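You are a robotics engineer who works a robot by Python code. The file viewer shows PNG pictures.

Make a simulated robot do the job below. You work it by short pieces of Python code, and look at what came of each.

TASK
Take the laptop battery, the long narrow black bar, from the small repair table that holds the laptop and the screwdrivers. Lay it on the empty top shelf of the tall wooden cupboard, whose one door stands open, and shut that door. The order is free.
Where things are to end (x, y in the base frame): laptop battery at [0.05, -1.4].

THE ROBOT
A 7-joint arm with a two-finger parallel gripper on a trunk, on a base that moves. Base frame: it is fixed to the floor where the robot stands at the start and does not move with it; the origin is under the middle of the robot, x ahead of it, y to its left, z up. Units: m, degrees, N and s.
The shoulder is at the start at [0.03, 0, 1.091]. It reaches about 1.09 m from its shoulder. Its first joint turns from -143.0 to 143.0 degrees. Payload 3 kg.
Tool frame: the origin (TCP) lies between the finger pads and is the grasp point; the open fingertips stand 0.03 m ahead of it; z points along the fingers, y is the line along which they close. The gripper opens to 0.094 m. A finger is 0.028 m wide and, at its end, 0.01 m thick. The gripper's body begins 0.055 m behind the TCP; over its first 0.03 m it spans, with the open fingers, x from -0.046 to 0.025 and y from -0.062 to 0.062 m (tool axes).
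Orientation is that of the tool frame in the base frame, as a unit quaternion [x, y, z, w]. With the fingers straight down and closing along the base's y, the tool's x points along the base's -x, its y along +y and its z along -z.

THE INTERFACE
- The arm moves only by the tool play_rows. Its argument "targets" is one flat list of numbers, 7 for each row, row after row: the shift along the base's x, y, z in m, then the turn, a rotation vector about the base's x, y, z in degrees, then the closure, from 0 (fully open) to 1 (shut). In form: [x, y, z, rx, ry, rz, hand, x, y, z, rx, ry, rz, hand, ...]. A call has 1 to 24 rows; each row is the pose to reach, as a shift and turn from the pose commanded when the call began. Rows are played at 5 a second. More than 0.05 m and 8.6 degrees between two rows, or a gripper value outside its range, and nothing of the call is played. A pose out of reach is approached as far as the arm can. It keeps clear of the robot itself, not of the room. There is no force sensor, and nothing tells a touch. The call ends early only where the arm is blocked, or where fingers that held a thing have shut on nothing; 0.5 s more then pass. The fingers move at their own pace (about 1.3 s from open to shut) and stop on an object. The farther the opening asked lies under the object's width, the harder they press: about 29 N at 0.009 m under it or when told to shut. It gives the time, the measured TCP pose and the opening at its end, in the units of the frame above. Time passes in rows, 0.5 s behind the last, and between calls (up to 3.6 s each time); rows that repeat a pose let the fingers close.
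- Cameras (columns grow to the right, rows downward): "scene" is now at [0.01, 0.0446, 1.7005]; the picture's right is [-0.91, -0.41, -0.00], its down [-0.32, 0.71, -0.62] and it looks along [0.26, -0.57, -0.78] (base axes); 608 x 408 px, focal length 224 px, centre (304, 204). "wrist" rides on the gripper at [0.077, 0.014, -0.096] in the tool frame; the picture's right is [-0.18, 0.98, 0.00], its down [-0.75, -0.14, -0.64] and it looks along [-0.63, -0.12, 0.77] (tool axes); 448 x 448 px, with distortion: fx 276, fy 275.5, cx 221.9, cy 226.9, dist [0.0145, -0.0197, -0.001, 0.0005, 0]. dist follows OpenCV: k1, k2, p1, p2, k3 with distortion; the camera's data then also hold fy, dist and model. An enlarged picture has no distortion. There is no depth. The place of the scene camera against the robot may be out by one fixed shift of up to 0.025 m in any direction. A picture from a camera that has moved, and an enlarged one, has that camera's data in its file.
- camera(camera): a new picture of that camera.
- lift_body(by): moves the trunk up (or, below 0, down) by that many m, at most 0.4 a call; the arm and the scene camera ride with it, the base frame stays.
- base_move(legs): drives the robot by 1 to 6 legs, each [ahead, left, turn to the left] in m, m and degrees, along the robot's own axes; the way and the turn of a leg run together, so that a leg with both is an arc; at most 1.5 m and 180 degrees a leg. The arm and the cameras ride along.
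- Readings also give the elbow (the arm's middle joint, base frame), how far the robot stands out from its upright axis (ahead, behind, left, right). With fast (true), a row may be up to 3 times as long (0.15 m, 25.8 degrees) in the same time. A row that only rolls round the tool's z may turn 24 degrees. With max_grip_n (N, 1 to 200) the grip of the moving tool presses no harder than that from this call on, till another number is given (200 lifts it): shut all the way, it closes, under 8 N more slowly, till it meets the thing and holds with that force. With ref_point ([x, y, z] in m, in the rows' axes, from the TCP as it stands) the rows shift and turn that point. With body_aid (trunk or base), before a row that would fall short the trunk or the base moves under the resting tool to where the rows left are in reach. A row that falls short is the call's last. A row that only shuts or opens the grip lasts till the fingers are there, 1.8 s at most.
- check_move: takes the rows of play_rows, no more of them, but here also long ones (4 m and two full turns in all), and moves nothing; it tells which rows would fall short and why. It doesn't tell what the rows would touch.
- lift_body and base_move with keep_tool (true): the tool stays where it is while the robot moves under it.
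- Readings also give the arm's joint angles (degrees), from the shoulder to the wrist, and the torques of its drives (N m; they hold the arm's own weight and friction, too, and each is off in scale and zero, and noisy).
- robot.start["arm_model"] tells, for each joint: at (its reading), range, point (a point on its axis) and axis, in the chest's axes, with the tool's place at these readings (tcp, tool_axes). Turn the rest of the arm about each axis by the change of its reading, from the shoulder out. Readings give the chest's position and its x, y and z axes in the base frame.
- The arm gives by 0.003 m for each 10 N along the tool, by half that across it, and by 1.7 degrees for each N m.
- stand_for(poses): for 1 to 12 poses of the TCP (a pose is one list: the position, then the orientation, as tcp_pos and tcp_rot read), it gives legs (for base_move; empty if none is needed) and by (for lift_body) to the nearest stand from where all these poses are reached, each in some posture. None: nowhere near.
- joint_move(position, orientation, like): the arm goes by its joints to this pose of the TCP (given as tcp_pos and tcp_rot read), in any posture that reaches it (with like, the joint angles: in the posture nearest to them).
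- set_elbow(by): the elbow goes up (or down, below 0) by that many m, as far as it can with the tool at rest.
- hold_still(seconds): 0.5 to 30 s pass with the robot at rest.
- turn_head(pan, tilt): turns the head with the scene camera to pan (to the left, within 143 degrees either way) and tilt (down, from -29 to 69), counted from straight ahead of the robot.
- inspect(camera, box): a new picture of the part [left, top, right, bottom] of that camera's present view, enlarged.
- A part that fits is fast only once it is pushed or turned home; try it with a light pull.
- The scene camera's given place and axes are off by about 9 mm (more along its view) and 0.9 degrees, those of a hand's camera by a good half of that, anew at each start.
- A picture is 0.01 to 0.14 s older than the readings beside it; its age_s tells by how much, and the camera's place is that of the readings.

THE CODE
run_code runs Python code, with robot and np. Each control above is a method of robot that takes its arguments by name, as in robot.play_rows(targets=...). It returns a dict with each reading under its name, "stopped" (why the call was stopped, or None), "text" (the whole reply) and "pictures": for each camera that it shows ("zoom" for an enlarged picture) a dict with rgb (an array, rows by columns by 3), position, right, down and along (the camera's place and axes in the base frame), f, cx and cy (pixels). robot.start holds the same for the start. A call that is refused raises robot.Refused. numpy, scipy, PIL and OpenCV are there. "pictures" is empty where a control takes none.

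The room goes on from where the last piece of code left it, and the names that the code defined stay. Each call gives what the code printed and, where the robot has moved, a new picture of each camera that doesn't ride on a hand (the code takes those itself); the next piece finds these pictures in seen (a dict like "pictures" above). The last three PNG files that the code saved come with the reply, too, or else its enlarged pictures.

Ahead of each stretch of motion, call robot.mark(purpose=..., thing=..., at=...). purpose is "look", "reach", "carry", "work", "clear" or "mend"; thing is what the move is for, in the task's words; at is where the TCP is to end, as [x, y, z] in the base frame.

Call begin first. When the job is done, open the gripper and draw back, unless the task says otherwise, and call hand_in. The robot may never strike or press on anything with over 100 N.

Request:
begin()

```text
The code runs in /workdir/runs/start0.
time: 0.0
tcp_pos: [-0.13, -0.5549, 1.26]
tcp_rot: [0.001, 1.0, 0.001, 0.0]
gripper_width: 0.094
joint angles: [83.9, 12.2, 14.6, 11.6, -23.1, 30.9, -103.6]
joint torques: [-2.03, -18.85, -4.95, -3.88, 0.03, -0.38, -0.1]
elbow: [-0.0788, -0.3318, 1.5416]
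trunk travel left (down, up): [-0.182, 0.208]
robot x, y, heading: [-0.002, 0.0008, 0.0]
stands out: [0.266, 0.266, 0.235, 0.616]
chest position: [0.0011, -0.0033, 1.1751]
chest axes: [[1.0, 0.0, 0.0004], [0.0, 1.0, 0.0028], [-0.0004, -0.0028, 1.0]]
head pan, tilt: [-65.8, 51.4]
at 0 s; pictures: scene
```

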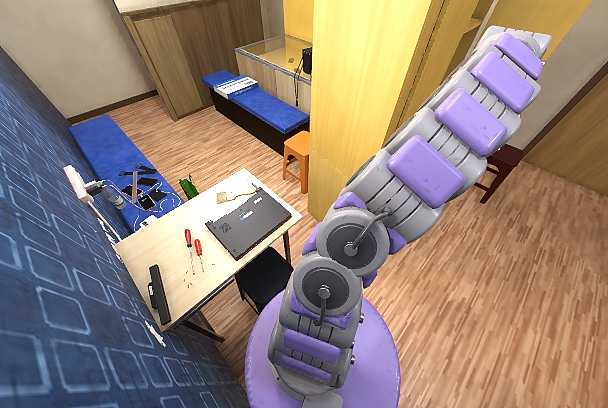

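```python
import json
from PIL import Image
s=robot.start
for k,v in s.items():
    if k=='pictures':
        for c,p in v.items():
            print(c,{a:(b if a!='rgb' else b.shape) for a,b in p.items()})
    else: print(k,v)
print([m for m in dir(robot) if not m.startswith('_')])
r=robot.camera(camera='wrist')
print(r['text'])
Image.fromarray(r['pictures']['wrist']['rgb']).save('w0.png')
r=robot.camera(camera='scene')
Image.fromarray(r['pictures']['scene']['rgb']).resize((1520,1020),Image.LANCZOS).save('s0.png')
S0=r['pictures']['scene']
```

```text
stopped None
text time: 0.0
tcp_pos: [-0.13, -0.5549, 1.26]
tcp_rot: [0.001, 1.0, 0.001, 0.0]
gripper_width: 0.094
joint angles: [83.9, 12.2, 14.6, 11.6, -23.1, 30.9, -103.6]
joint torques: [-2.03, -18.85, -4.95, -3.88, 0.03, -0.38, -0.1]
elbow: [-0.0788, -0.3318, 1.5416]
trunk travel left (down, up): [-0.182, 0.208]
robot x, y, heading: [-0.002, 0.0008, 0.0]
stands out: [0.266, 0.266, 0.235, 0.616]
chest position: [0.0011, -0.0033, 1.1751]
chest axes: [[1.0, 0.0, 0.0004], [0.0, 1.0, 0.0028], [-0.0004, -0.0028, 1.0]]
head pan, tilt: [-65.8, 51.4]
time 0.0
tcp_pos [-0.13, -0.5549, 1.26]
tcp_rot [0.001, 1.0, 0.001, 0.0]
gripper_width 0.094
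joint angles [83.9, 12.2, 14.6, 11.6, -23.1, 30.9, -103.6]
joint torques [-2.03, -18.85, -4.95, -3.88, 0.03, -0.38, -0.1]
elbow [-0.0788, -0.3318, 1.5416]
trunk travel left (down, up) [-0.182, 0.208]
robot x, y, heading [-0.002, 0.0008, 0.0]
stands out [0.266, 0.266, 0.235, 0.616]
chest position [0.0011, -0.0033, 1.1751]
chest axes [[1.0, 0.0, 0.0004], [0.0, 1.0, 0.0028], [-0.0004, -0.0028, 1.0]]
head pan, tilt [-65.8, 51.4]
scene {'position': array([0.01  , 0.0446, 1.7005]), 'right': array([-0.9122, -0.4098, -0.0015]), 'down': array([-0.32  ,  0.7146, -0.6221]), 'along': array([ 0.256, -0.567, -0.783]), 'f': 224.1, 'cx': 304.0, 'cy': 204.0, 'age_s': 0.03, 'rgb': (408, 608, 3)}
wrist {'position': array([-0.2066, -0.5387,  1.3573]), 'right': array([0.182 , 0.9833, 0.0013]), 'down': array([ 0.7538, -0.1405,  0.6419]), 'along': array([ 0.6314, -0.1158, -0.7667]), 'f': 276.0, 'cx': 221.9, 'cy': 226.9, 'fy': 275.5, 'dist': array([ 0.0145, -0.0197, -0.001 ,  0.0005,  0.    ]), 'model': 'radial', 'age_s': 0.028, 'rgb': (448, 448, 3)}
arm_model {'at': [83.92, 12.21, 14.64, 11.62, -23.13, 30.91, -103.64], 'range': [[-141.0, 141.0], [-24.0, 37.0], [-36.0, 36.0], [-17.0, 37.0], [-164.0, 164.0], [-39.0, 39.0], [-172.0, 172.0]], 'point': [[0.0304, 0.0031, -0.0841], [0.035, -0.0387, 0.1297], [0.0264, -0.1198, 0.2376], [-0.0761, -0.3273, 0.3681], [-0.0922, -0.3935, 0.3717], [-0.129, -0.5454, 0.2845], [-0.129, -0.5457, 0.2245]], 'axis': [[-0.0004, -0.0028, -1.0], [2.9831, 0.3177, -0.0021], [0.1695, -1.5992, -1.189], [3.5933, -0.7873, 1.5711], [-0.2353, -0.9705, 0.0519], [2.9155, -0.7069, 0.0017], [-0.0004, -0.0041, -1.0]], 'slides': [False, False, False, False, False, False, False], 'tcp': [-0.1291, -0.5462, 0.0895], 'tool_axes': [[-1.0, -0.0003, 0.0004], [-0.0003, 1.0, -0.0041], [-0.0004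, -0.0041, -1.0]]}
['Refused', 'start']
taken
at 0 s; pictures: w0.png, s0.png
```

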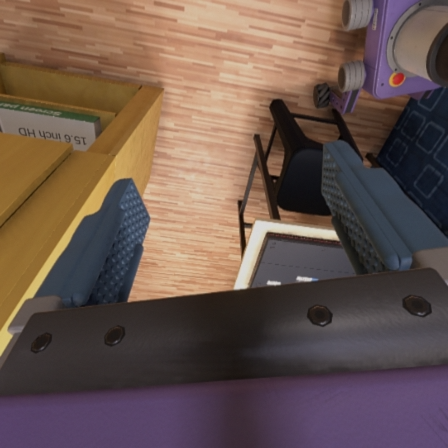

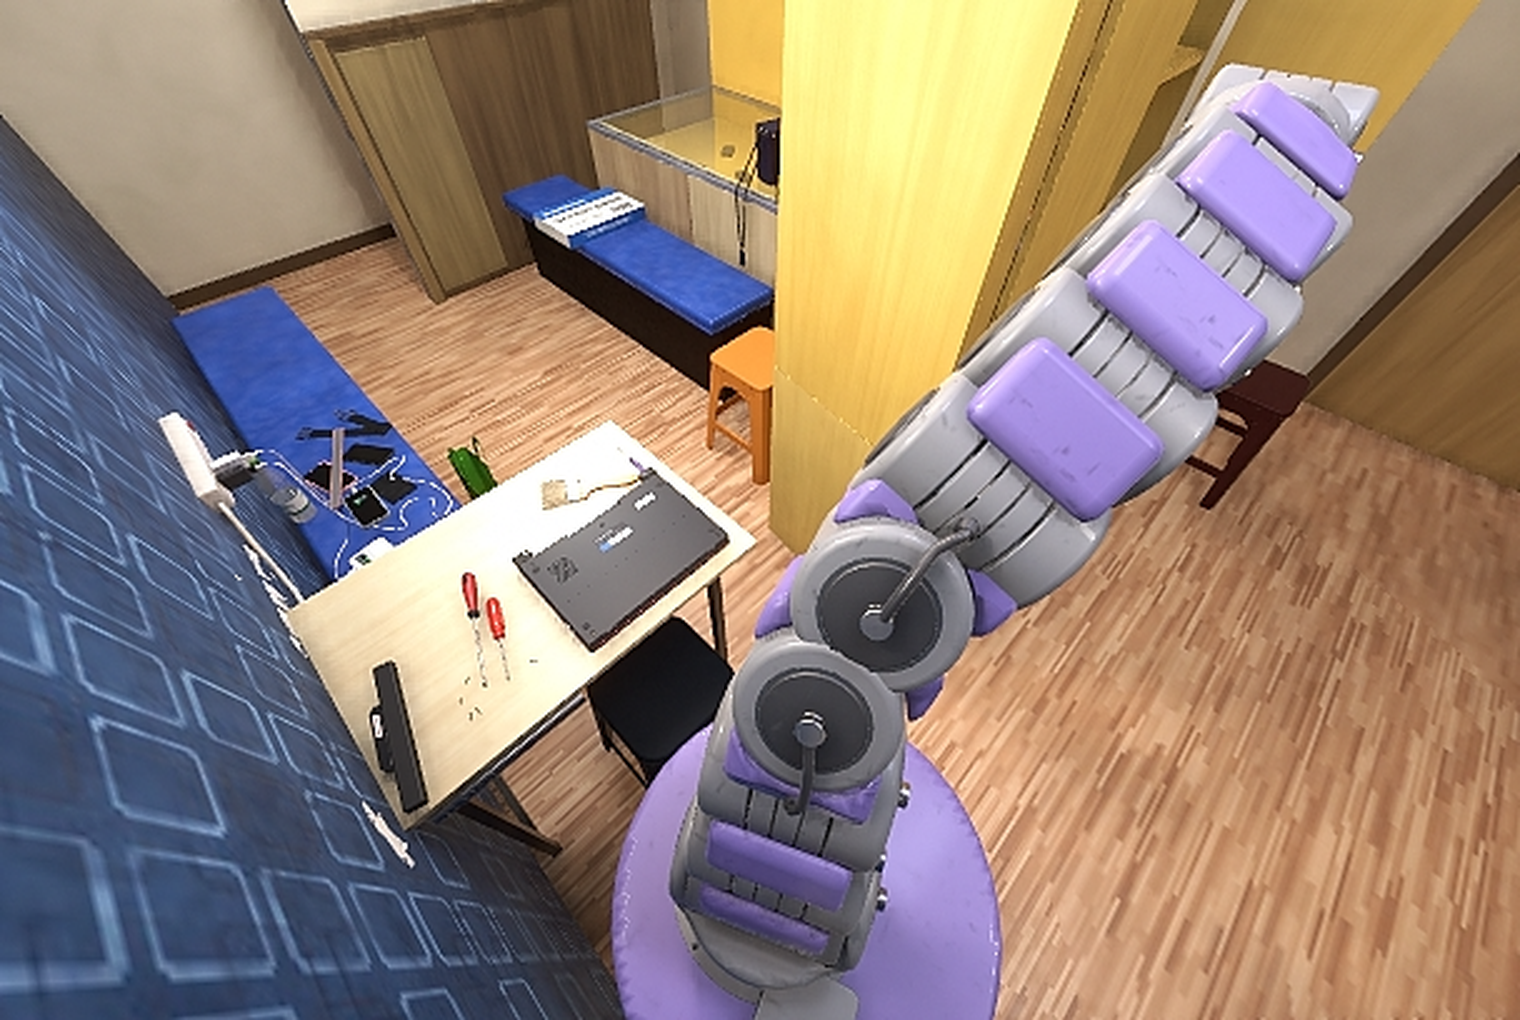

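```python
import cv2
from scipy.spatial.transform import Rotation as R
np.set_printoptions(precision=4,suppress=True,linewidth=150)
def ray(p,u,v):
    if 'dist' in p and p['dist'] is not None and np.any(p['dist']):
        K=np.array([[p['f'],0,p['cx']],[0,p.get('fy',p['f']),p['cy']],[0,0,1]])
        x,y=cv2.undistortPoints(np.array([[[u,v]]],float),K,np.array(p['dist']))[0,0]
    else:
        x=(u-p['cx'])/p['f']; y=(v-p['cy'])/p.get('fy',p['f'])
    d=np.array(p['along'])+x*np.array(p['right'])+y*np.array(p['down'])
    return np.array(p['position']),d/np.linalg.norm(d)
def hit(p,u,v,val,ax=2):
    o,d=ray(p,u,v); return o+d*(val-o[ax])/d[ax]
def proj(p,X):
    X=np.array(X,float)-np.array(p['position'])
    z=X@np.array(p['along'])
    return np.array([p['cx']+p['f']*(X@np.array(p['right']))/z,p['cy']+p.get('fy',p['f'])*(X@np.array(p['down']))/z]).T
def tri(*obs):
    A=np.zeros((3,3));b=np.zeros(3);rs=[]
    for p,u,v in obs:
        o,d=ray(p,u,v);M=np.eye(3)-np.outer(d,d);A+=M;b+=M@o;rs.append((o,M))
    X=np.linalg.solve(A,b)
    return X,[round(float(np.linalg.norm(M@(X-o))),4) for o,M in rs]
def save(p,name,sc=1):
    im=Image.fromarray(p['rgb'])
    if sc!=1: im=im.resize((int(im.width*sc),int(im.height*sc)),Image.LANCZOS)
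    im.save(name)
def zoom(cam,box,name=None,sc=1):
    r=robot.inspect(camera=cam,box=box);p=r['pictures']['zoom']
    if name: save(p,name,sc)
    return p
W0=robot.start['pictures']['wrist']
Z1=zoom('scene',[120,245,220,345],'z1.png')
print({a:(b if a!='rgb' else b.shape) for a,b in Z1.items()})
Z2=zoom('scene',[380,0,608,200],'z2.png')
print({a:(b if a!='rgb' else b.shape) for a,b in Z2.items()})
for n,(u,v) in dict(cupb=(770,528),leg=(557,853),wall=(600,960),wall2=(175,310),corner=(1305,400),stool=(1207,505)).items():
    print(n,hit(S0,u/2.5,v/2.5,0))
for z in (0.7,0.75):
  for n,(u,v) in dict(t1=(408,832),t2=(757,541),t3=(610,421),t4=(288,612),b1=(385,662),b2=(415,808)).items():
    print(z,n,hit(S0,u/2.5,v/2.5,z))
```

```text
{'position': array([0.01  , 0.0446, 1.7005]), 'right': array([-0.9122, -0.4098, -0.0015]), 'down': array([-0.32  ,  0.7146, -0.6221]), 'along': array([ 0.256, -0.567, -0.783]), 'f': 914.3, 'cx': 850.7, 'cy': -167.3, 'age_s': 0.03, 'rgb': (408, 608, 3)}
{'position': array([0.01  , 0.0446, 1.7005]), 'right': array([-0.9122, -0.4098, -0.0015]), 'down': array([-0.32  ,  0.7146, -0.6221]), 'along': array([ 0.256, -0.567, -0.783]), 'f': 457.1, 'cx': -12.2, 'cy': 416.2, 'age_s': 0.03, 'rgb': (408, 608, 3)}
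cupb [ 0.4959 -1.123   0.    ]
leg [0.581  0.0723 0.    ]
wall [0.3541 0.2091 0.    ]
wall2 [ 4.0313 -1.1538 -0.    ]
corner [-1.4497 -2.7949  0.    ]
stool [-1.0142 -1.9217  0.    ]
0.7 t1 [0.5765 0.1334 0.7   ]
0.7 t2 [ 0.3076 -0.5983  0.7   ]
0.7 t3 [ 0.8163 -0.7906  0.7   ]
0.7 t4 [ 1.0902 -0.0579  0.7   ]
0.7 b1 [ 0.8305 -0.0594  0.7   ]
0.7 b2 [0.5921 0.1034 0.7   ]
0.75 t1 [0.5481 0.129  0.75  ]
0.75 t2 [ 0.2928 -0.5662  0.75  ]
0.75 t3 [ 0.776  -0.7489  0.75  ]
0.75 t4 [ 1.0362 -0.0527  0.75  ]
0.75 b1 [ 0.7895 -0.0542  0.75  ]
0.75 b2 [0.563  0.1005 0.75  ]
at 0 s; pictures: z1.png, z2.png
```

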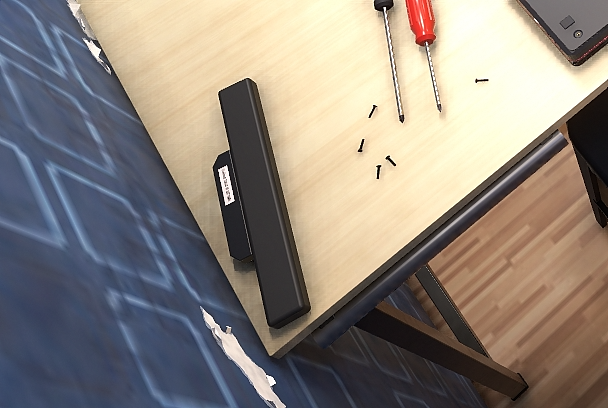

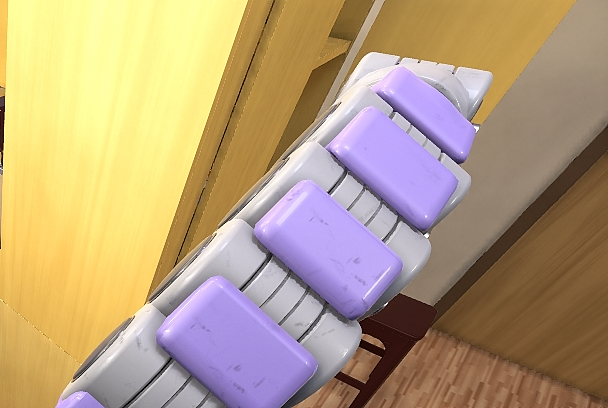

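```python
robot.mark(purpose='look',thing='tall wooden cupboard',at=[-0.13,-0.555,1.26])
r=robot.turn_head(pan=-95,tilt=12)
print(r['text'])
S1=robot.camera(camera='scene')['pictures']['scene']
print({a:(b if a!='rgb' else b.shape) for a,b in S1.items()})
save(S1,'s1.png',2.5)
print(hit(W0,163,88,0))
```

```text
time: 1.5
tcp_pos: [-0.13, -0.5548, 1.2599]
tcp_rot: [0.001, 1.0, 0.002, 0.0]
gripper_width: 0.094
joint angles: [83.9, 12.2, 14.7, 11.6, -23.1, 30.9, -103.7]
joint torques: [-1.99, -18.54, -5.07, -3.89, 0.02, -0.27, -0.09]
elbow: [-0.0788, -0.3318, 1.5416]
trunk travel left (down, up): [-0.182, 0.208]
robot x, y, heading: [-0.002, 0.0008, 0.0]
stands out: [0.266, 0.266, 0.235, 0.616]
chest position: [0.0011, -0.0034, 1.1751]
chest axes: [[1.0, 0.0, 0.0004], [0.0, 1.0, 0.0029], [-0.0004, -0.0029, 1.0]]
head pan, tilt: [-95.1, 12.0]
{'position': array([-0.0422,  0.0052,  1.7824]), 'right': array([-0.9961,  0.088 , -0.0002]), 'down': array([ 0.0188,  0.2104, -0.9774]), 'along': array([-0.086 , -0.9736, -0.2112]), 'f': 224.1, 'cx': 304.0, 'cy': 204.0, 'age_s': 0.019, 'rgb': (408, 608, 3)}
[ 0.0602 -0.8558  0.    ]
at 1 s; pictures: scene, s1.png
```

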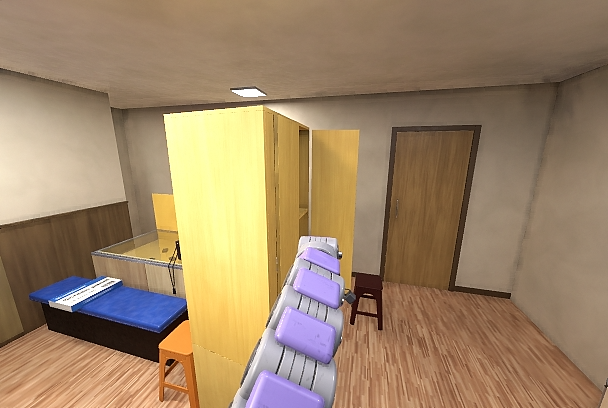

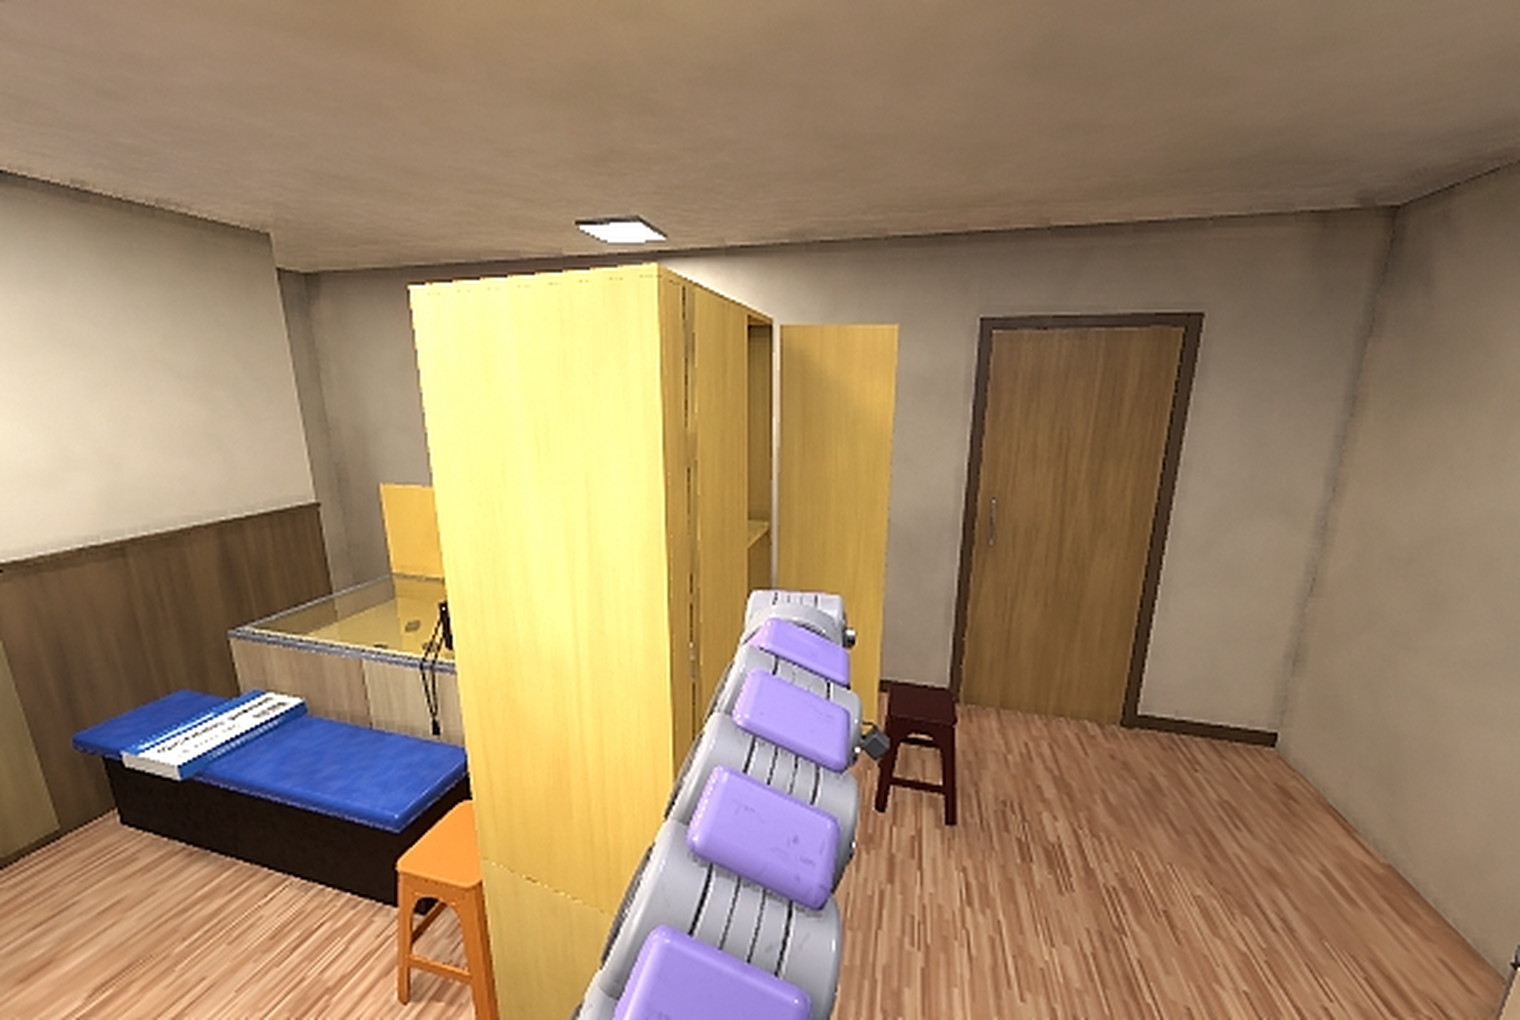

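```python
Z3=zoom('scene',[250,95,370,255],'z3.png',2)
th=np.radians(-20.5);U=np.array([np.cos(th),np.sin(th),0]);V=np.array([-np.sin(th),np.cos(th),0]);Zv=np.array([0,0,1.])
def room(X): X=np.array(X,float); return np.array([X@U,X@V,X[2]])
def base(u,v,z): return u*U+v*V+z*Zv
def hitn(p,u,v,n,val):
    o,d=ray(p,u,v); return o+d*(val-o@n)/(d@n)
print('back corner',room([0.4959,-1.123,0]))
print('target',room([0.05,-1.4,0]))
vs=-0.878
for n,(u,v) in dict(tb=(411,285),tf=(657,264),sb=(481,860),mid=(672,800)).items():
    print(n,room(hitn(S1,u/2.5,v/2.5,V,vs)))
print('wrist',room(hitn(W0,163,88,V,vs)),room(hitn(W0,113,155,V,vs)),room(hit(W0,150,178,0)))
uf=room(hitn(S1,657/2.5,264/2.5,V,vs))[0]
for n,(u,v) in dict(tfar=(773,320),mid=(748,312),shelf=(768,524),sh2=(749,541),hinge=(688,285)).items():
    print(n,room(hitn(S1,u/2.5,v/2.5,U,uf)))
for n,(u,v) in dict(st1=(880,811),st2=(950,824),corner=(1277,747),door=(1125,725),w=(1515,985)).items():
    print(n,room(hit(S1,u/2.5,v/2.5,0)))
save(W0,'w0.png',2)
```

```text
back corner [ 0.8578 -0.8782  0.    ]
target [ 0.5371 -1.2938  0.    ]
tb [ 0.8525 -0.878   1.966 ]
tf [ 0.3671 -0.878   1.975 ]
sb [ 0.8563 -0.878   0.7367]
mid [ 0.3767 -0.878   0.9992]
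wrist [ 0.5288 -0.878  -0.6495] [ 0.4853 -0.878   0.4487] [ 0.8326 -0.8344 -0.    ]
tfar [ 0.3671 -1.6261  1.9735]
mid [ 0.3671 -1.3786  1.9646]
shelf [ 0.3671 -1.5766  1.39  ]
sh2 [ 0.3671 -1.3783  1.3902]
hinge [ 0.3671 -1.0034  1.9645]
st1 [ 0.0164 -2.1635  0.    ]
st2 [-0.2712 -2.1661  0.    ]
corner [-1.9033 -3.1527  0.    ]
door [-1.2238 -3.1633  0.    ]
w [-1.9023 -1.9436  0.    ]
at 1 s; pictures: z3.png, w0.png
```

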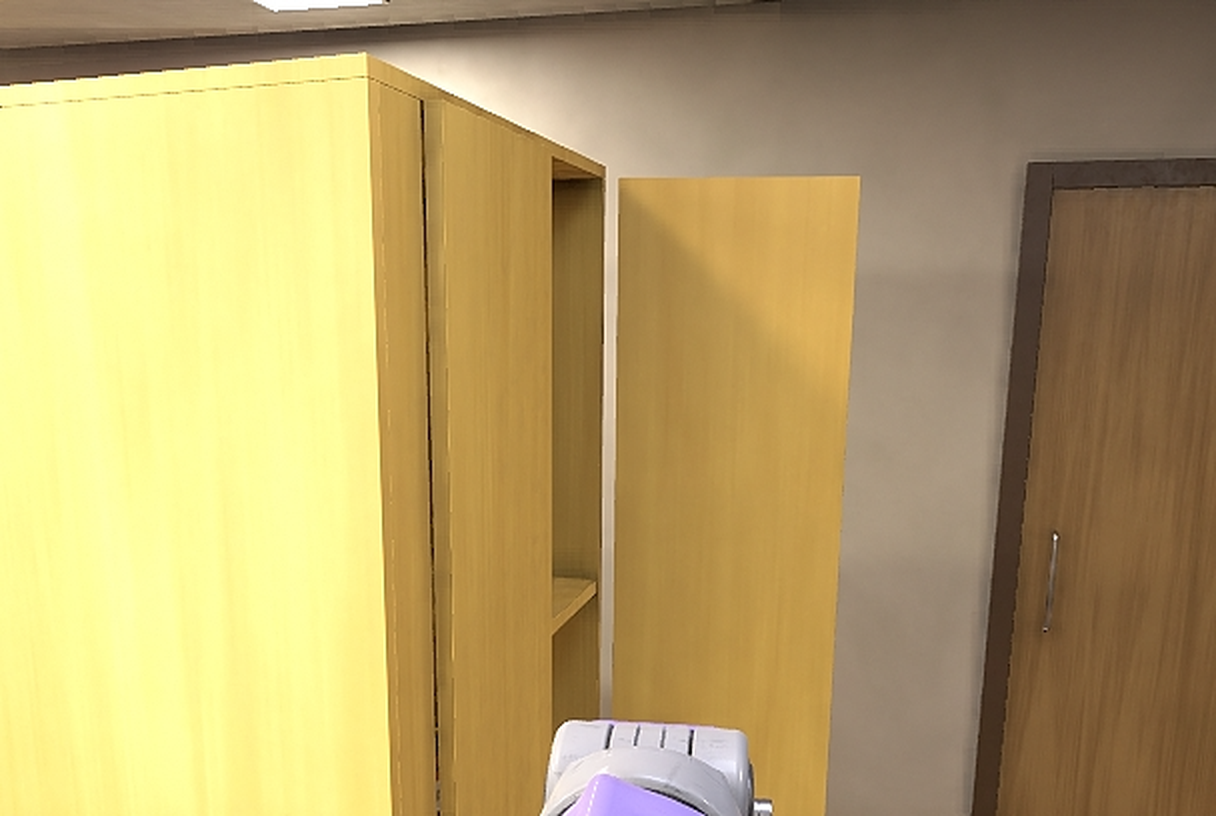

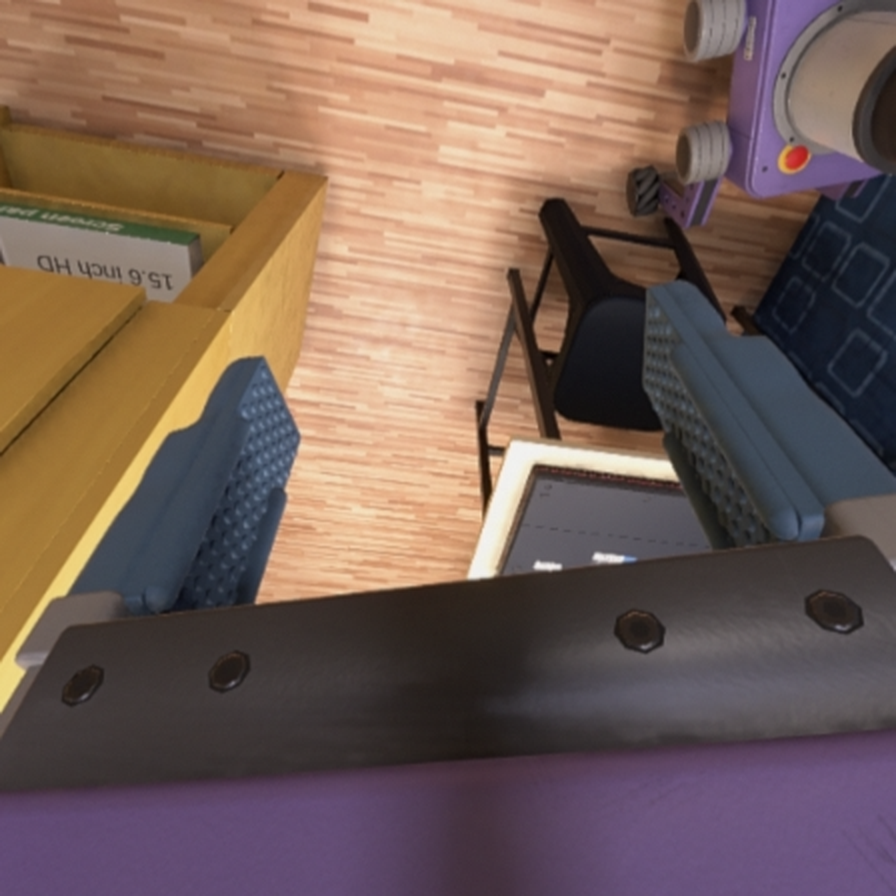

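```python
print(tri((W0,512/2,440/2),(S0,757/2.5,541/2.5)))
print(tri((W0,534/2,466/2),(S0,729/2.5,537/2.5)))
for n,(u,v) in dict(c=(327,178),e=(298,355),f=(10,124),g=(282,171),wall=(755,315),wall2=(820,198),leg=(737,308),leg2=(511,268)).items():
    X=hit(W0,u/2,v/2,0);print(n,X,room(X))
zt=0.74
for n,(u,v) in dict(a=(219,91),b=(252,78),c=(305,310),d=(271,324),t1=(213,163),t2=(232,255)).items():
    X=hit(Z1,u,v,zt+0.02);print(n,X,room(X))
for n,(u,v) in dict(tc=(271,357),te=(80,0),tf=(608,83)).items():
    X=hit(Z1,u,v,zt);print(n,X,room(X))
save(Z1,'z1.png',2.5)
```

```text
(array([ 0.2748, -0.5377,  0.7792]), [0.0112, 0.0112])
(array([ 0.3238, -0.5146,  0.7881]), [0.0152, 0.0152])
c [ 0.0646 -0.8549  0.    ] [ 0.3599 -0.7782  0.    ]
e [ 0.4836 -1.0775  0.    ] [ 0.8303 -0.8399  0.    ]
f [-0.1651 -1.49    0.    ] [ 0.3671 -1.4535  0.    ]
g [ 0.0324 -0.9494  0.    ] [ 0.3629 -0.8779  0.    ]
wall [0.5911 0.1518 0.    ] [0.5005 0.3492 0.    ]
wall2 [0.3126 0.2498 0.    ] [0.2053 0.3435 0.    ]
leg [0.5616 0.102  0.    ] [0.4903 0.2922 0.    ]
leg2 [ 0.346  -0.4685  0.    ] [ 0.4882 -0.3176  0.    ]
a [ 0.7915 -0.0359  0.76  ] [0.754  0.2436 0.76  ]
b [ 0.7707 -0.0614  0.76  ] [0.7434 0.2124 0.76  ]
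c [0.5482 0.0876 0.76  ] [0.4828 0.2741 0.76  ]
d [0.5681 0.1093 0.76  ] [0.4938 0.3013 0.76  ]
t1 [0.7356 0.0231 0.76  ] [0.6809 0.2792 0.76  ]
t2 [0.6481 0.0801 0.76  ] [0.579 0.302 0.76 ]
tc [0.559  0.1311 0.74  ] [0.4776 0.3186 0.74  ]
te [ 1.0464 -0.0528  0.74  ] [0.9987 0.317  0.74  ]
tf [ 0.4238 -0.2201  0.74  ] [ 0.474  -0.0577  0.74  ]
at 1 s; pictures: z1.png
```

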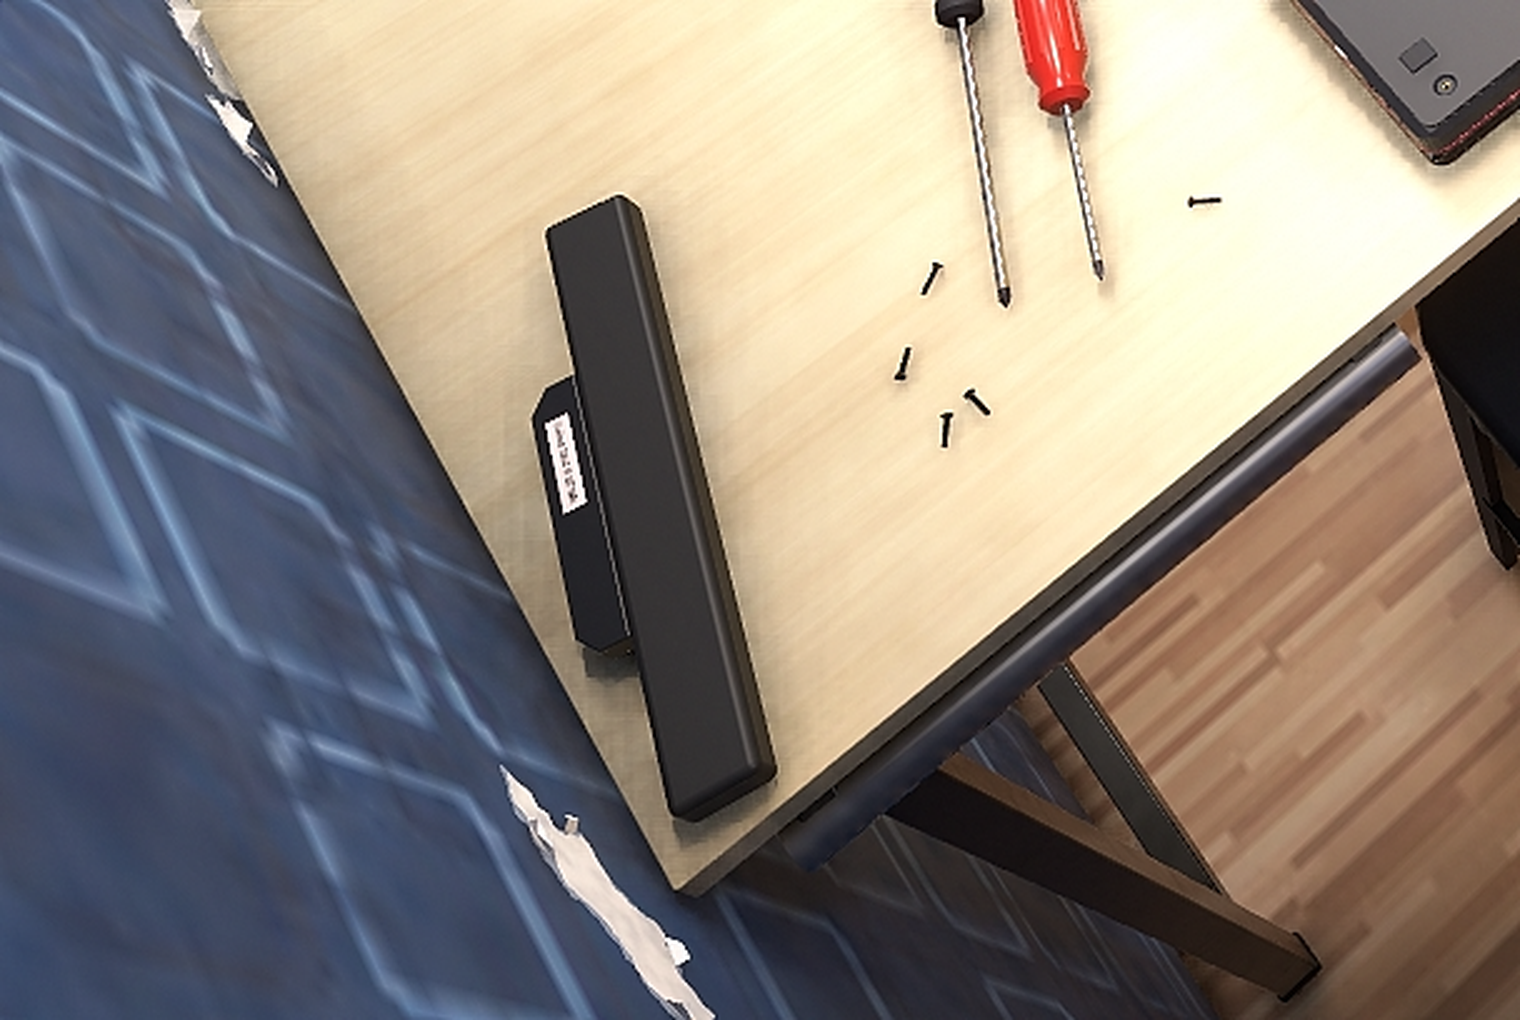

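```python
from scipy.optimize import least_squares
AM=robot.start['arm_model']
q0=np.array(AM['at']);PT=np.array(AM['point']);AX=np.array(AM['axis']);RG=np.array(AM['range'])
def fk(q):
    Rm=np.eye(3);t=np.zeros(3);pts=[]
    for i in range(7):
        pts.append(Rm@PT[i]+t)
        Ri=R.from_rotvec(AX[i]*np.radians(q[i]-q0[i])).as_matrix()
        t=Rm@(PT[i]-Ri@PT[i])+t;Rm=Rm@Ri
    return Rm@np.array(AM['tcp'])+t,Rm@np.array(AM['tool_axes']).T,np.array(pts)
def ik(p,Rt,qi):
    qi=np.clip(np.array(qi,float),RG[:,0]+.01,RG[:,1]-.01)
    def f(q):
        a,b,_=fk(q);return np.r_[(a-p)*10,R.from_matrix(b@Rt.T).as_rotvec()*3,(q-qi)*1e-4]
    s=least_squares(f,qi,bounds=(RG[:,0],RG[:,1]));return s.x,np.linalg.norm(s.fun[:6])/10
def tool(head,tilt=0,roll=0):
    # heading of 'forward' (camera behind), tilt forward from straight down
    return (R.from_euler('z',head,degrees=True)*R.from_euler('x',roll,degrees=True)*R.from_euler('y',-tilt,degrees=True)*R.from_quat([0,1,0,0]))
print(fk(np.zeros(7)))
for dz in (0,-0.1,-0.18):
  for tilt in (-10,0,15,30):
    q,e=ik(np.array([0.67,0.03,0.76-1.175-dz]),tool(-34,tilt).as_matrix(),[0,20,0,15,0,20,30]);print('grasp',dz,tilt,q.round(0),round(e,4))
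for rr in (0.6,0.7,0.8):
  for tilt in (0,15,30,45):
    q,e=ik(np.array([rr,0,1.48-1.175-0.2]),tool(0,tilt).as_matrix(),[0,12,0,12,0,30,0]);print('shelf',rr,tilt,q.round(0),round(e,4))
print(room(hit(W0,115,156,0.737)))
Z=zoom('wrist',[0,40,200,240],'z.png',2)
```

```text
(array([ 0.2484, -0.0113,  0.9319]), array([[ 1.    ,  0.0001,  0.0009],
       [-0.0001,  1.    ,  0.0026],
       [-0.0009, -0.0026,  1.    ]]), array([[ 0.0304,  0.0031, -0.0841],
       [ 0.0731,  0.0037,  0.1296],
       [ 0.0732, -0.0131,  0.2638],
       [ 0.1529, -0.0125,  0.5172],
       [ 0.1529, -0.0123,  0.5854],
       [ 0.2482, -0.0119,  0.7369],
       [ 0.2482, -0.0117,  0.7969]]))
grasp 0 -10 [-7. 36.  3. -3.  8. 28. 34.] 0.0704
grasp 0 0 [-8. 36.  3. -3.  2. 26. 37.] 0.0493
grasp 0 15 [-12.  37.   2.  -3.  -9.  22.  45.] 0.0234
grasp 0 30 [-15.  37.   1.  -0. -27.  17.  62.] 0.0103
grasp -0.1 -10 [-6. 34.  3. -3.  7. 32. 34.] 0.0324
grasp -0.1 0 [-8. 34.  3. -3.  1. 30. 37.] 0.0098
grasp -0.1 15 [ -9.  30.   1.   5. -12.  19.  48.] 0.0
grasp -0.1 30 [-38.  31.  16.   6. -25.  14.  55.] 0.0
grasp -0.18 -10 [-6. 31.  3. -3.  6. 35. 35.] 0.0104
grasp -0.18 0 [-4. 28.  0.  3.  0. 27. 38.] 0.0
grasp -0.18 15 [ -6.  26.  -2.   9. -11.  18.  50.] 0.0
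grasp -0.18 30 [  8.  26. -18.  11. -28.  15.  80.] 0.0
shelf 0.6 0 [-1. 13. -0. 12.  1. 31.  1.] 0.0
shelf 0.6 15 [-1. 11. -1. 17.  1. 22.  1.] 0.0
shelf 0.6 30 [-1.  9. -1. 20.  1. 14.  1.] 0.0
shelf 0.6 45 [-1.  9. -1. 23.  2.  5.  1.] 0.0
shelf 0.7 0 [-5. 19.  3.  1. -3. 39. -1.] 0.0163
shelf 0.7 15 [-1. 16. -0.  7.  0. 30.  1.] 0.0
shelf 0.7 30 [-1. 13. -1. 13.  0. 20.  2.] 0.0
shelf 0.7 45 [-0. 12. -1. 17.  1. 10.  2.] 0.0
shelf 0.8 0 [-5. 22.  2. -3. -2. 39. -1.] 0.0931
shelf 0.8 15 [-5. 22.  3. -3. -2. 36. -1.] 0.0503
shelf 0.8 30 [-5. 22.  3. -3. -2. 32. -1.] 0.0083
shelf 0.8 45 [-1. 18. -1.  7. -1. 18.  2.] 0.0
[ 0.3316 -0.7779  0.737 ]
at 1 s; pictures: z.png
```

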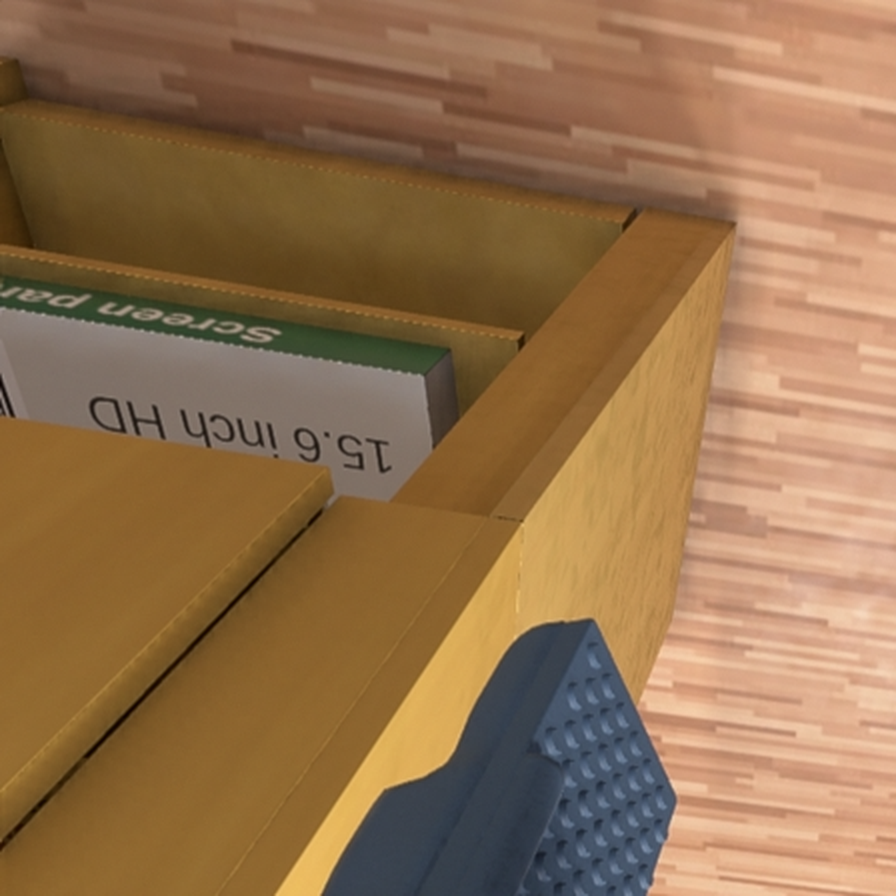

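```python
last=dict(robot.start)
def upd(r,show=True):
    global last
    last=r
    if show: print(r['text'])
    return r
def cur(): return np.array(last['tcp_pos'],float),R.from_quat(last['tcp_rot'])
def mkrows(poses,p0=None,R0=None):
    if p0 is None: p0,R0=cur()
    out=[]
    for p,Rr,g in poses: out+=list(np.array(p)-p0)+list((Rr*R0.inv()).as_rotvec(degrees=True))+[g]
    return [float(x) for x in out]
def steps(rows):
    a=np.vstack([np.zeros(7),np.array(rows).reshape(-1,7)])
    return np.linalg.norm(np.diff(a[:,:3],axis=0),axis=1).max(),max(np.degrees((R.from_rotvec(a[i+1,3:6],degrees=True)*R.from_rotvec(a[i,3:6],degrees=True).inv()).magnitude()) for i in range(len(a)-1))
def ease(n,k=2):
    w=np.ones(n)
    for i in range(min(k,n//2)): w[i]=w[-1-i]=(i+1)/(k+1)
    return np.cumsum(w)/w.sum()
def slerp(Ra,Rb,s): return R.from_rotvec((Rb*Ra.inv()).as_rotvec()*s)*Ra
def bez(P,n,k=2):
    from math import comb
    P=np.array(P,float);m=len(P)-1;t=np.linspace(0,1,400)
    C=sum(comb(m,i)*((1-t)**(m-i)*t**i)[:,None]*P[i] for i in range(m+1))
    L=np.r_[0,np.cumsum(np.linalg.norm(np.diff(C,axis=0),axis=1))];s=ease(n,k)
    return s,np.array([np.interp(s*L[-1],L,C[:,j]) for j in range(3)]).T
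p0,R0=cur()
ph=base(0.60,0.205,1.02);Rh=tool(-34,15,5)
s,P=bez([p0,[0.50,-0.60,1.17],ph],24,2)
poses=[(P[i],slerp(R0,Rh,s[i]),0.2*s[i]) for i in range(24)]
rows=mkrows(poses);print(steps(rows),Rh.as_matrix()[:,2]@V)
print(np.linalg.norm(P[:,:2]-[0.03,0],axis=1).round(2))
c=robot.check_move(targets=rows);print(c['text'])
# rail corners in tool frame
for (u,v) in ((65,628),(875,537)):
    o,d=ray(W0,u/2,v/2);o=R0.inv().apply(o-p0);d=R0.inv().apply(d);print(o+d*(-0.055-o[2])/d[2])
```

```text
(np.float64(0.048433393025899996), np.float64(1.7219023443777057)) 0.021439811265597852
[0.57 0.57 0.56 0.56 0.55 0.55 0.55 0.55 0.55 0.56 0.56 0.56 0.56 0.57 0.57 0.57 0.57 0.58 0.58 0.58 0.59 0.6  0.6  0.6 ]
every row is in reach
[ 0.0205 -0.0464 -0.055 ]
[ 0.0207  0.056  -0.055 ]
at 1 s; pictures: scene
```

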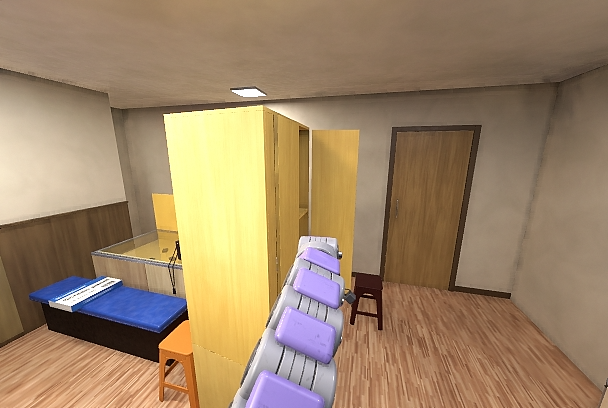

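```python
robot.mark(purpose='reach',thing='laptop battery',at=[0.67,0.03,0.78])
upd(robot.play_rows(targets=rows))
upd(robot.turn_head(pan=-15,tilt=50),False)
W1=robot.camera(camera='wrist')['pictures']['wrist'];save(W1,'w1.png',2)
```

```text
time: 7.2
tcp_pos: [0.6355, -0.0167, 1.0189]
tcp_rot: [0.295, 0.946, 0.003, 0.138]
gripper_width: 0.0761
joint angles: [18.4, 15.3, -20.0, 21.2, 35.9, 10.7, 21.4]
joint torques: [-1.6, -19.31, 3.36, -3.09, 0.0, -0.64, -0.05]
elbow: [0.4183, 0.0407, 1.4111]
joints allow a turn about the tool's z of: [150.0, -230.0]
trunk travel left (down, up): [-0.182, 0.208]
robot x, y, heading: [-0.002, 0.0008, 0.0]
stands out: [0.68, 0.265, 0.235, 0.235]
chest position: [0.0034, 0.0009, 1.1746]
chest axes: [[1.0, 0.0, -0.0026], [0.0, 1.0, -0.0006], [0.0026, 0.0006, 1.0]]
head pan, tilt: [-95.1, 12.0]
at 9 s; pictures: scene, w1.png
```

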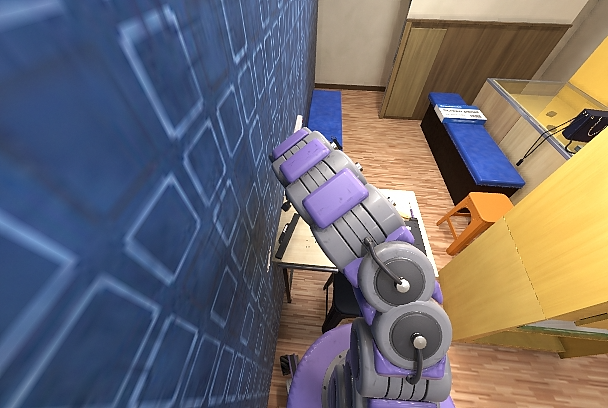

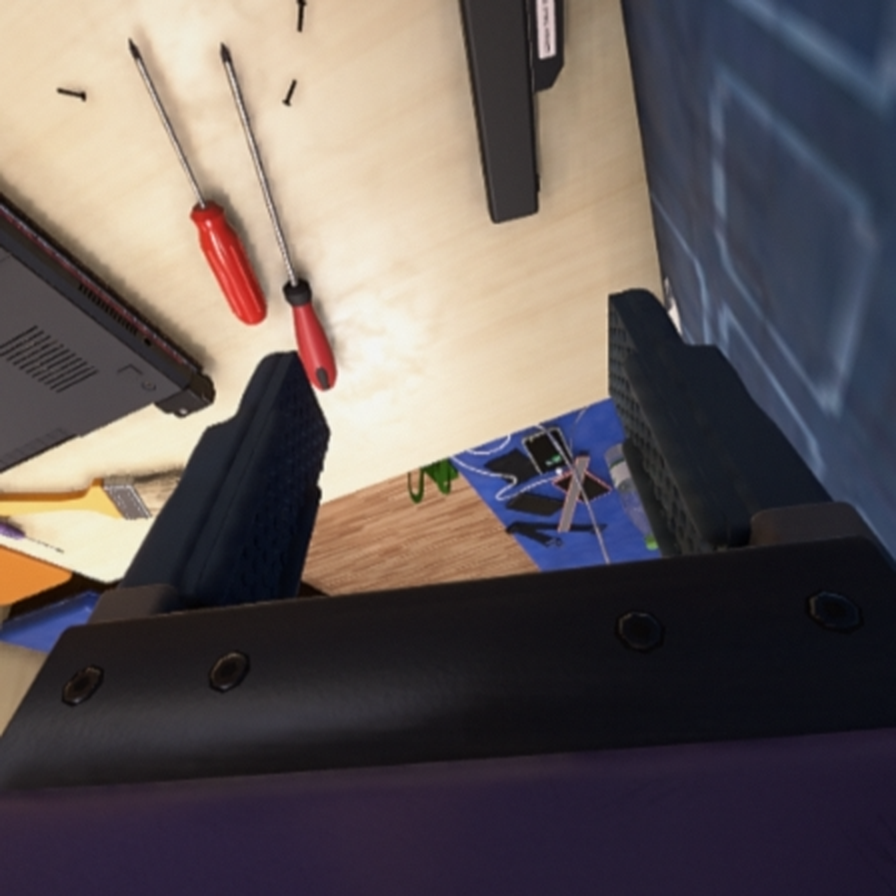

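```python
S2=seen['scene']
def armpts(r=None):
    r=r or last
    a,b,pts=fk(np.array(r['joint angles']));C=np.array(r['chest axes']).T
    return (C@np.vstack([pts,a]).T).T+np.array(r['chest position'])
print(np.array([room(x) for x in armpts()]))
for n,a,b in (('tip1',(224,44),(1005,306)),('tip2',(131,39),(1100,279)),('screw',(72,93),(1205,201)),('screw2',(290,93),(931,278)),('b',(493,221),(622,197)),('a',(537,212),(548,230))):
    X,e=tri((W1,a[0]/2,a[1]/2),(Z1,b[0]/2.5,b[1]/2.5));print(n,X,room(X),e)
W1z=zoom('wrist',[200,0,350,150],'w1z.png',2)
upd(robot.lift_body(by=-0.14))
W2=robot.camera(camera='wrist')['pictures']['wrist'];save(W2,'w2.png',2)
```

```text
[[0.0303 0.0155 1.0904]
 [0.0732 0.018  1.304 ]
 [0.1703 0.0047 1.3973]
 [0.3592 0.175  1.4742]
 [0.4097 0.1807 1.4286]
 [0.4587 0.1839 1.2565]
 [0.4752 0.1851 1.1988]
 [0.5121 0.1876 1.069 ]]
tip1 [ 0.5855 -0.0813  0.7566] [0.5769 0.1289 0.7566] [0.0092, 0.0092]
tip2 [ 0.5523 -0.1061  0.7636] [0.5545 0.0941 0.7636] [0.0091, 0.0091]
screw [ 0.5405 -0.1553  0.7506] [0.5606 0.0439 0.7506] [0.0091, 0.0091]
screw2 [ 0.6219 -0.0781  0.7568] [0.6098 0.1446 0.7568] [0.0092, 0.0092]
b [ 0.7636 -0.0517  0.7604] [0.7334 0.219  0.7604] [0.01, 0.01]
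a [ 0.7762 -0.0267  0.7671] [0.7364 0.2468 0.7671] [0.0099, 0.0099]
time: 11.5
tcp_pos: [0.6345, -0.017, 0.8806]
tcp_rot: [0.296, 0.945, 0.002, 0.139]
gripper_width: 0.0761
joint angles: [16.8, 15.1, -18.4, 21.4, 33.0, 10.8, 22.5]
joint torques: [-1.57, -19.94, 3.43, -2.55, 0.04, -0.47, -0.06]
elbow: [0.4186, 0.0388, 1.2697]
trunk travel left (down, up): [-0.042, 0.348]
robot x, y, heading: [-0.002, 0.0008, 0.0]
stands out: [0.68, 0.265, 0.235, 0.235]
chest position: [0.0029, 0.0005, 1.0261]
chest axes: [[1.0, -0.0001, -0.0026], [0.0001, 1.0, -0.0006], [0.0026, 0.0006, 1.0]]
head pan, tilt: [-15.1, 49.9]
at 11 s; pictures: scene, w1z.png, w2.png
```

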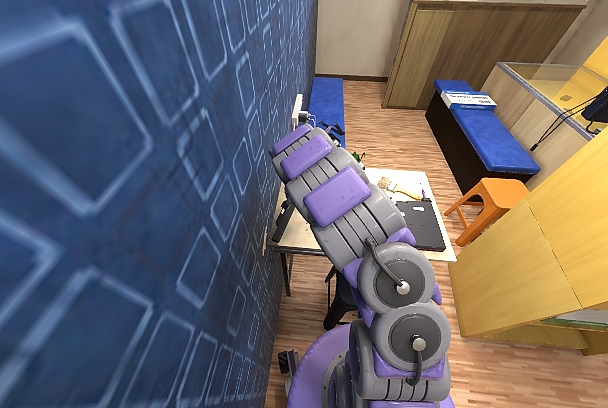

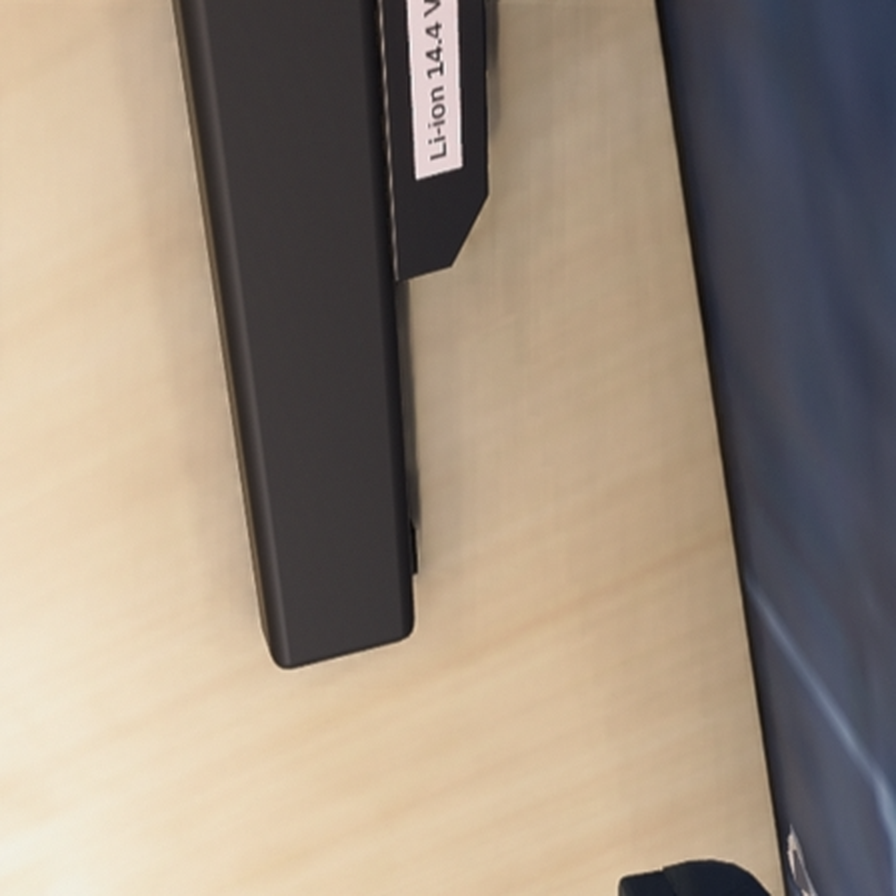

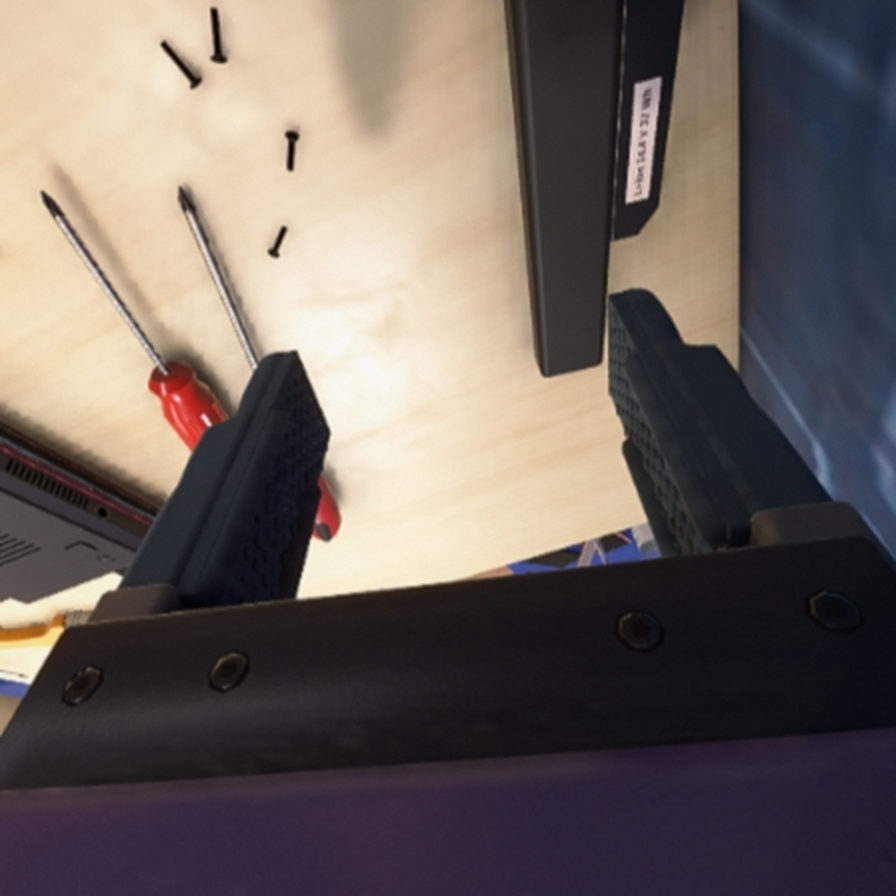

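```python
W2z=zoom('wrist',[210,0,410,200],'w2z.png',2)
W2f=zoom('wrist',[90,130,200,240],'w2f.png',2)
for n,a,b in (('tip1',(224,44),(181,187)),('tip2',(131,39),(42,191)),('screw2',(290,93),(278,241))):
    X,e=tri((W1,a[0]/2,a[1]/2),(W2,b[0]/2,b[1]/2));print(n,X,room(X),e)
for n,a,b in (('lab1',(416,180),(626,205)),('lab2',(462,168),(649,199)),('tab1',(451,266),(638,235)),('tab2',(488,193),(659,206)),('b',(287,667),(549,376)),('a',(412,634),(601,364))):
    X,e=tri((W1z,a[0]/2,a[1]/2),(W2,b[0]/2,b[1]/2));print(n,X,room(X),e)
```

```text
tip1 [ 0.5832 -0.0741  0.7508] [0.5722 0.1348 0.7508] [0.0006, 0.0006]
tip2 [ 0.5496 -0.0982  0.7608] [0.5492 0.1005 0.7608] [0.0006, 0.0006]
screw2 [ 0.6197 -0.0707  0.7509] [0.6052 0.1508 0.7509] [0.0009, 0.0009]
lab1 [0.6974 0.0344 0.7744] [0.6412 0.2764 0.7744] [0.0002, 0.0002]
lab2 [0.7019 0.0411 0.7744] [0.643  0.2843 0.7744] [0.0004, 0.0004]
tab1 [0.714  0.031  0.7722] [0.6579 0.2791 0.7722] [0.0005, 0.0005]
tab2 [0.7097 0.0422 0.7715] [0.65   0.2881 0.7715] [0.0005, 0.0005]
b [ 0.7537 -0.0395  0.7687] [0.7198 0.227  0.7687] [0.0013, 0.0013]
a [ 0.7683 -0.017   0.7688] [0.7256 0.2531 0.7688] [0.0005, 0.0005]
at 11 s; pictures: w2z.png, w2f.png
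```

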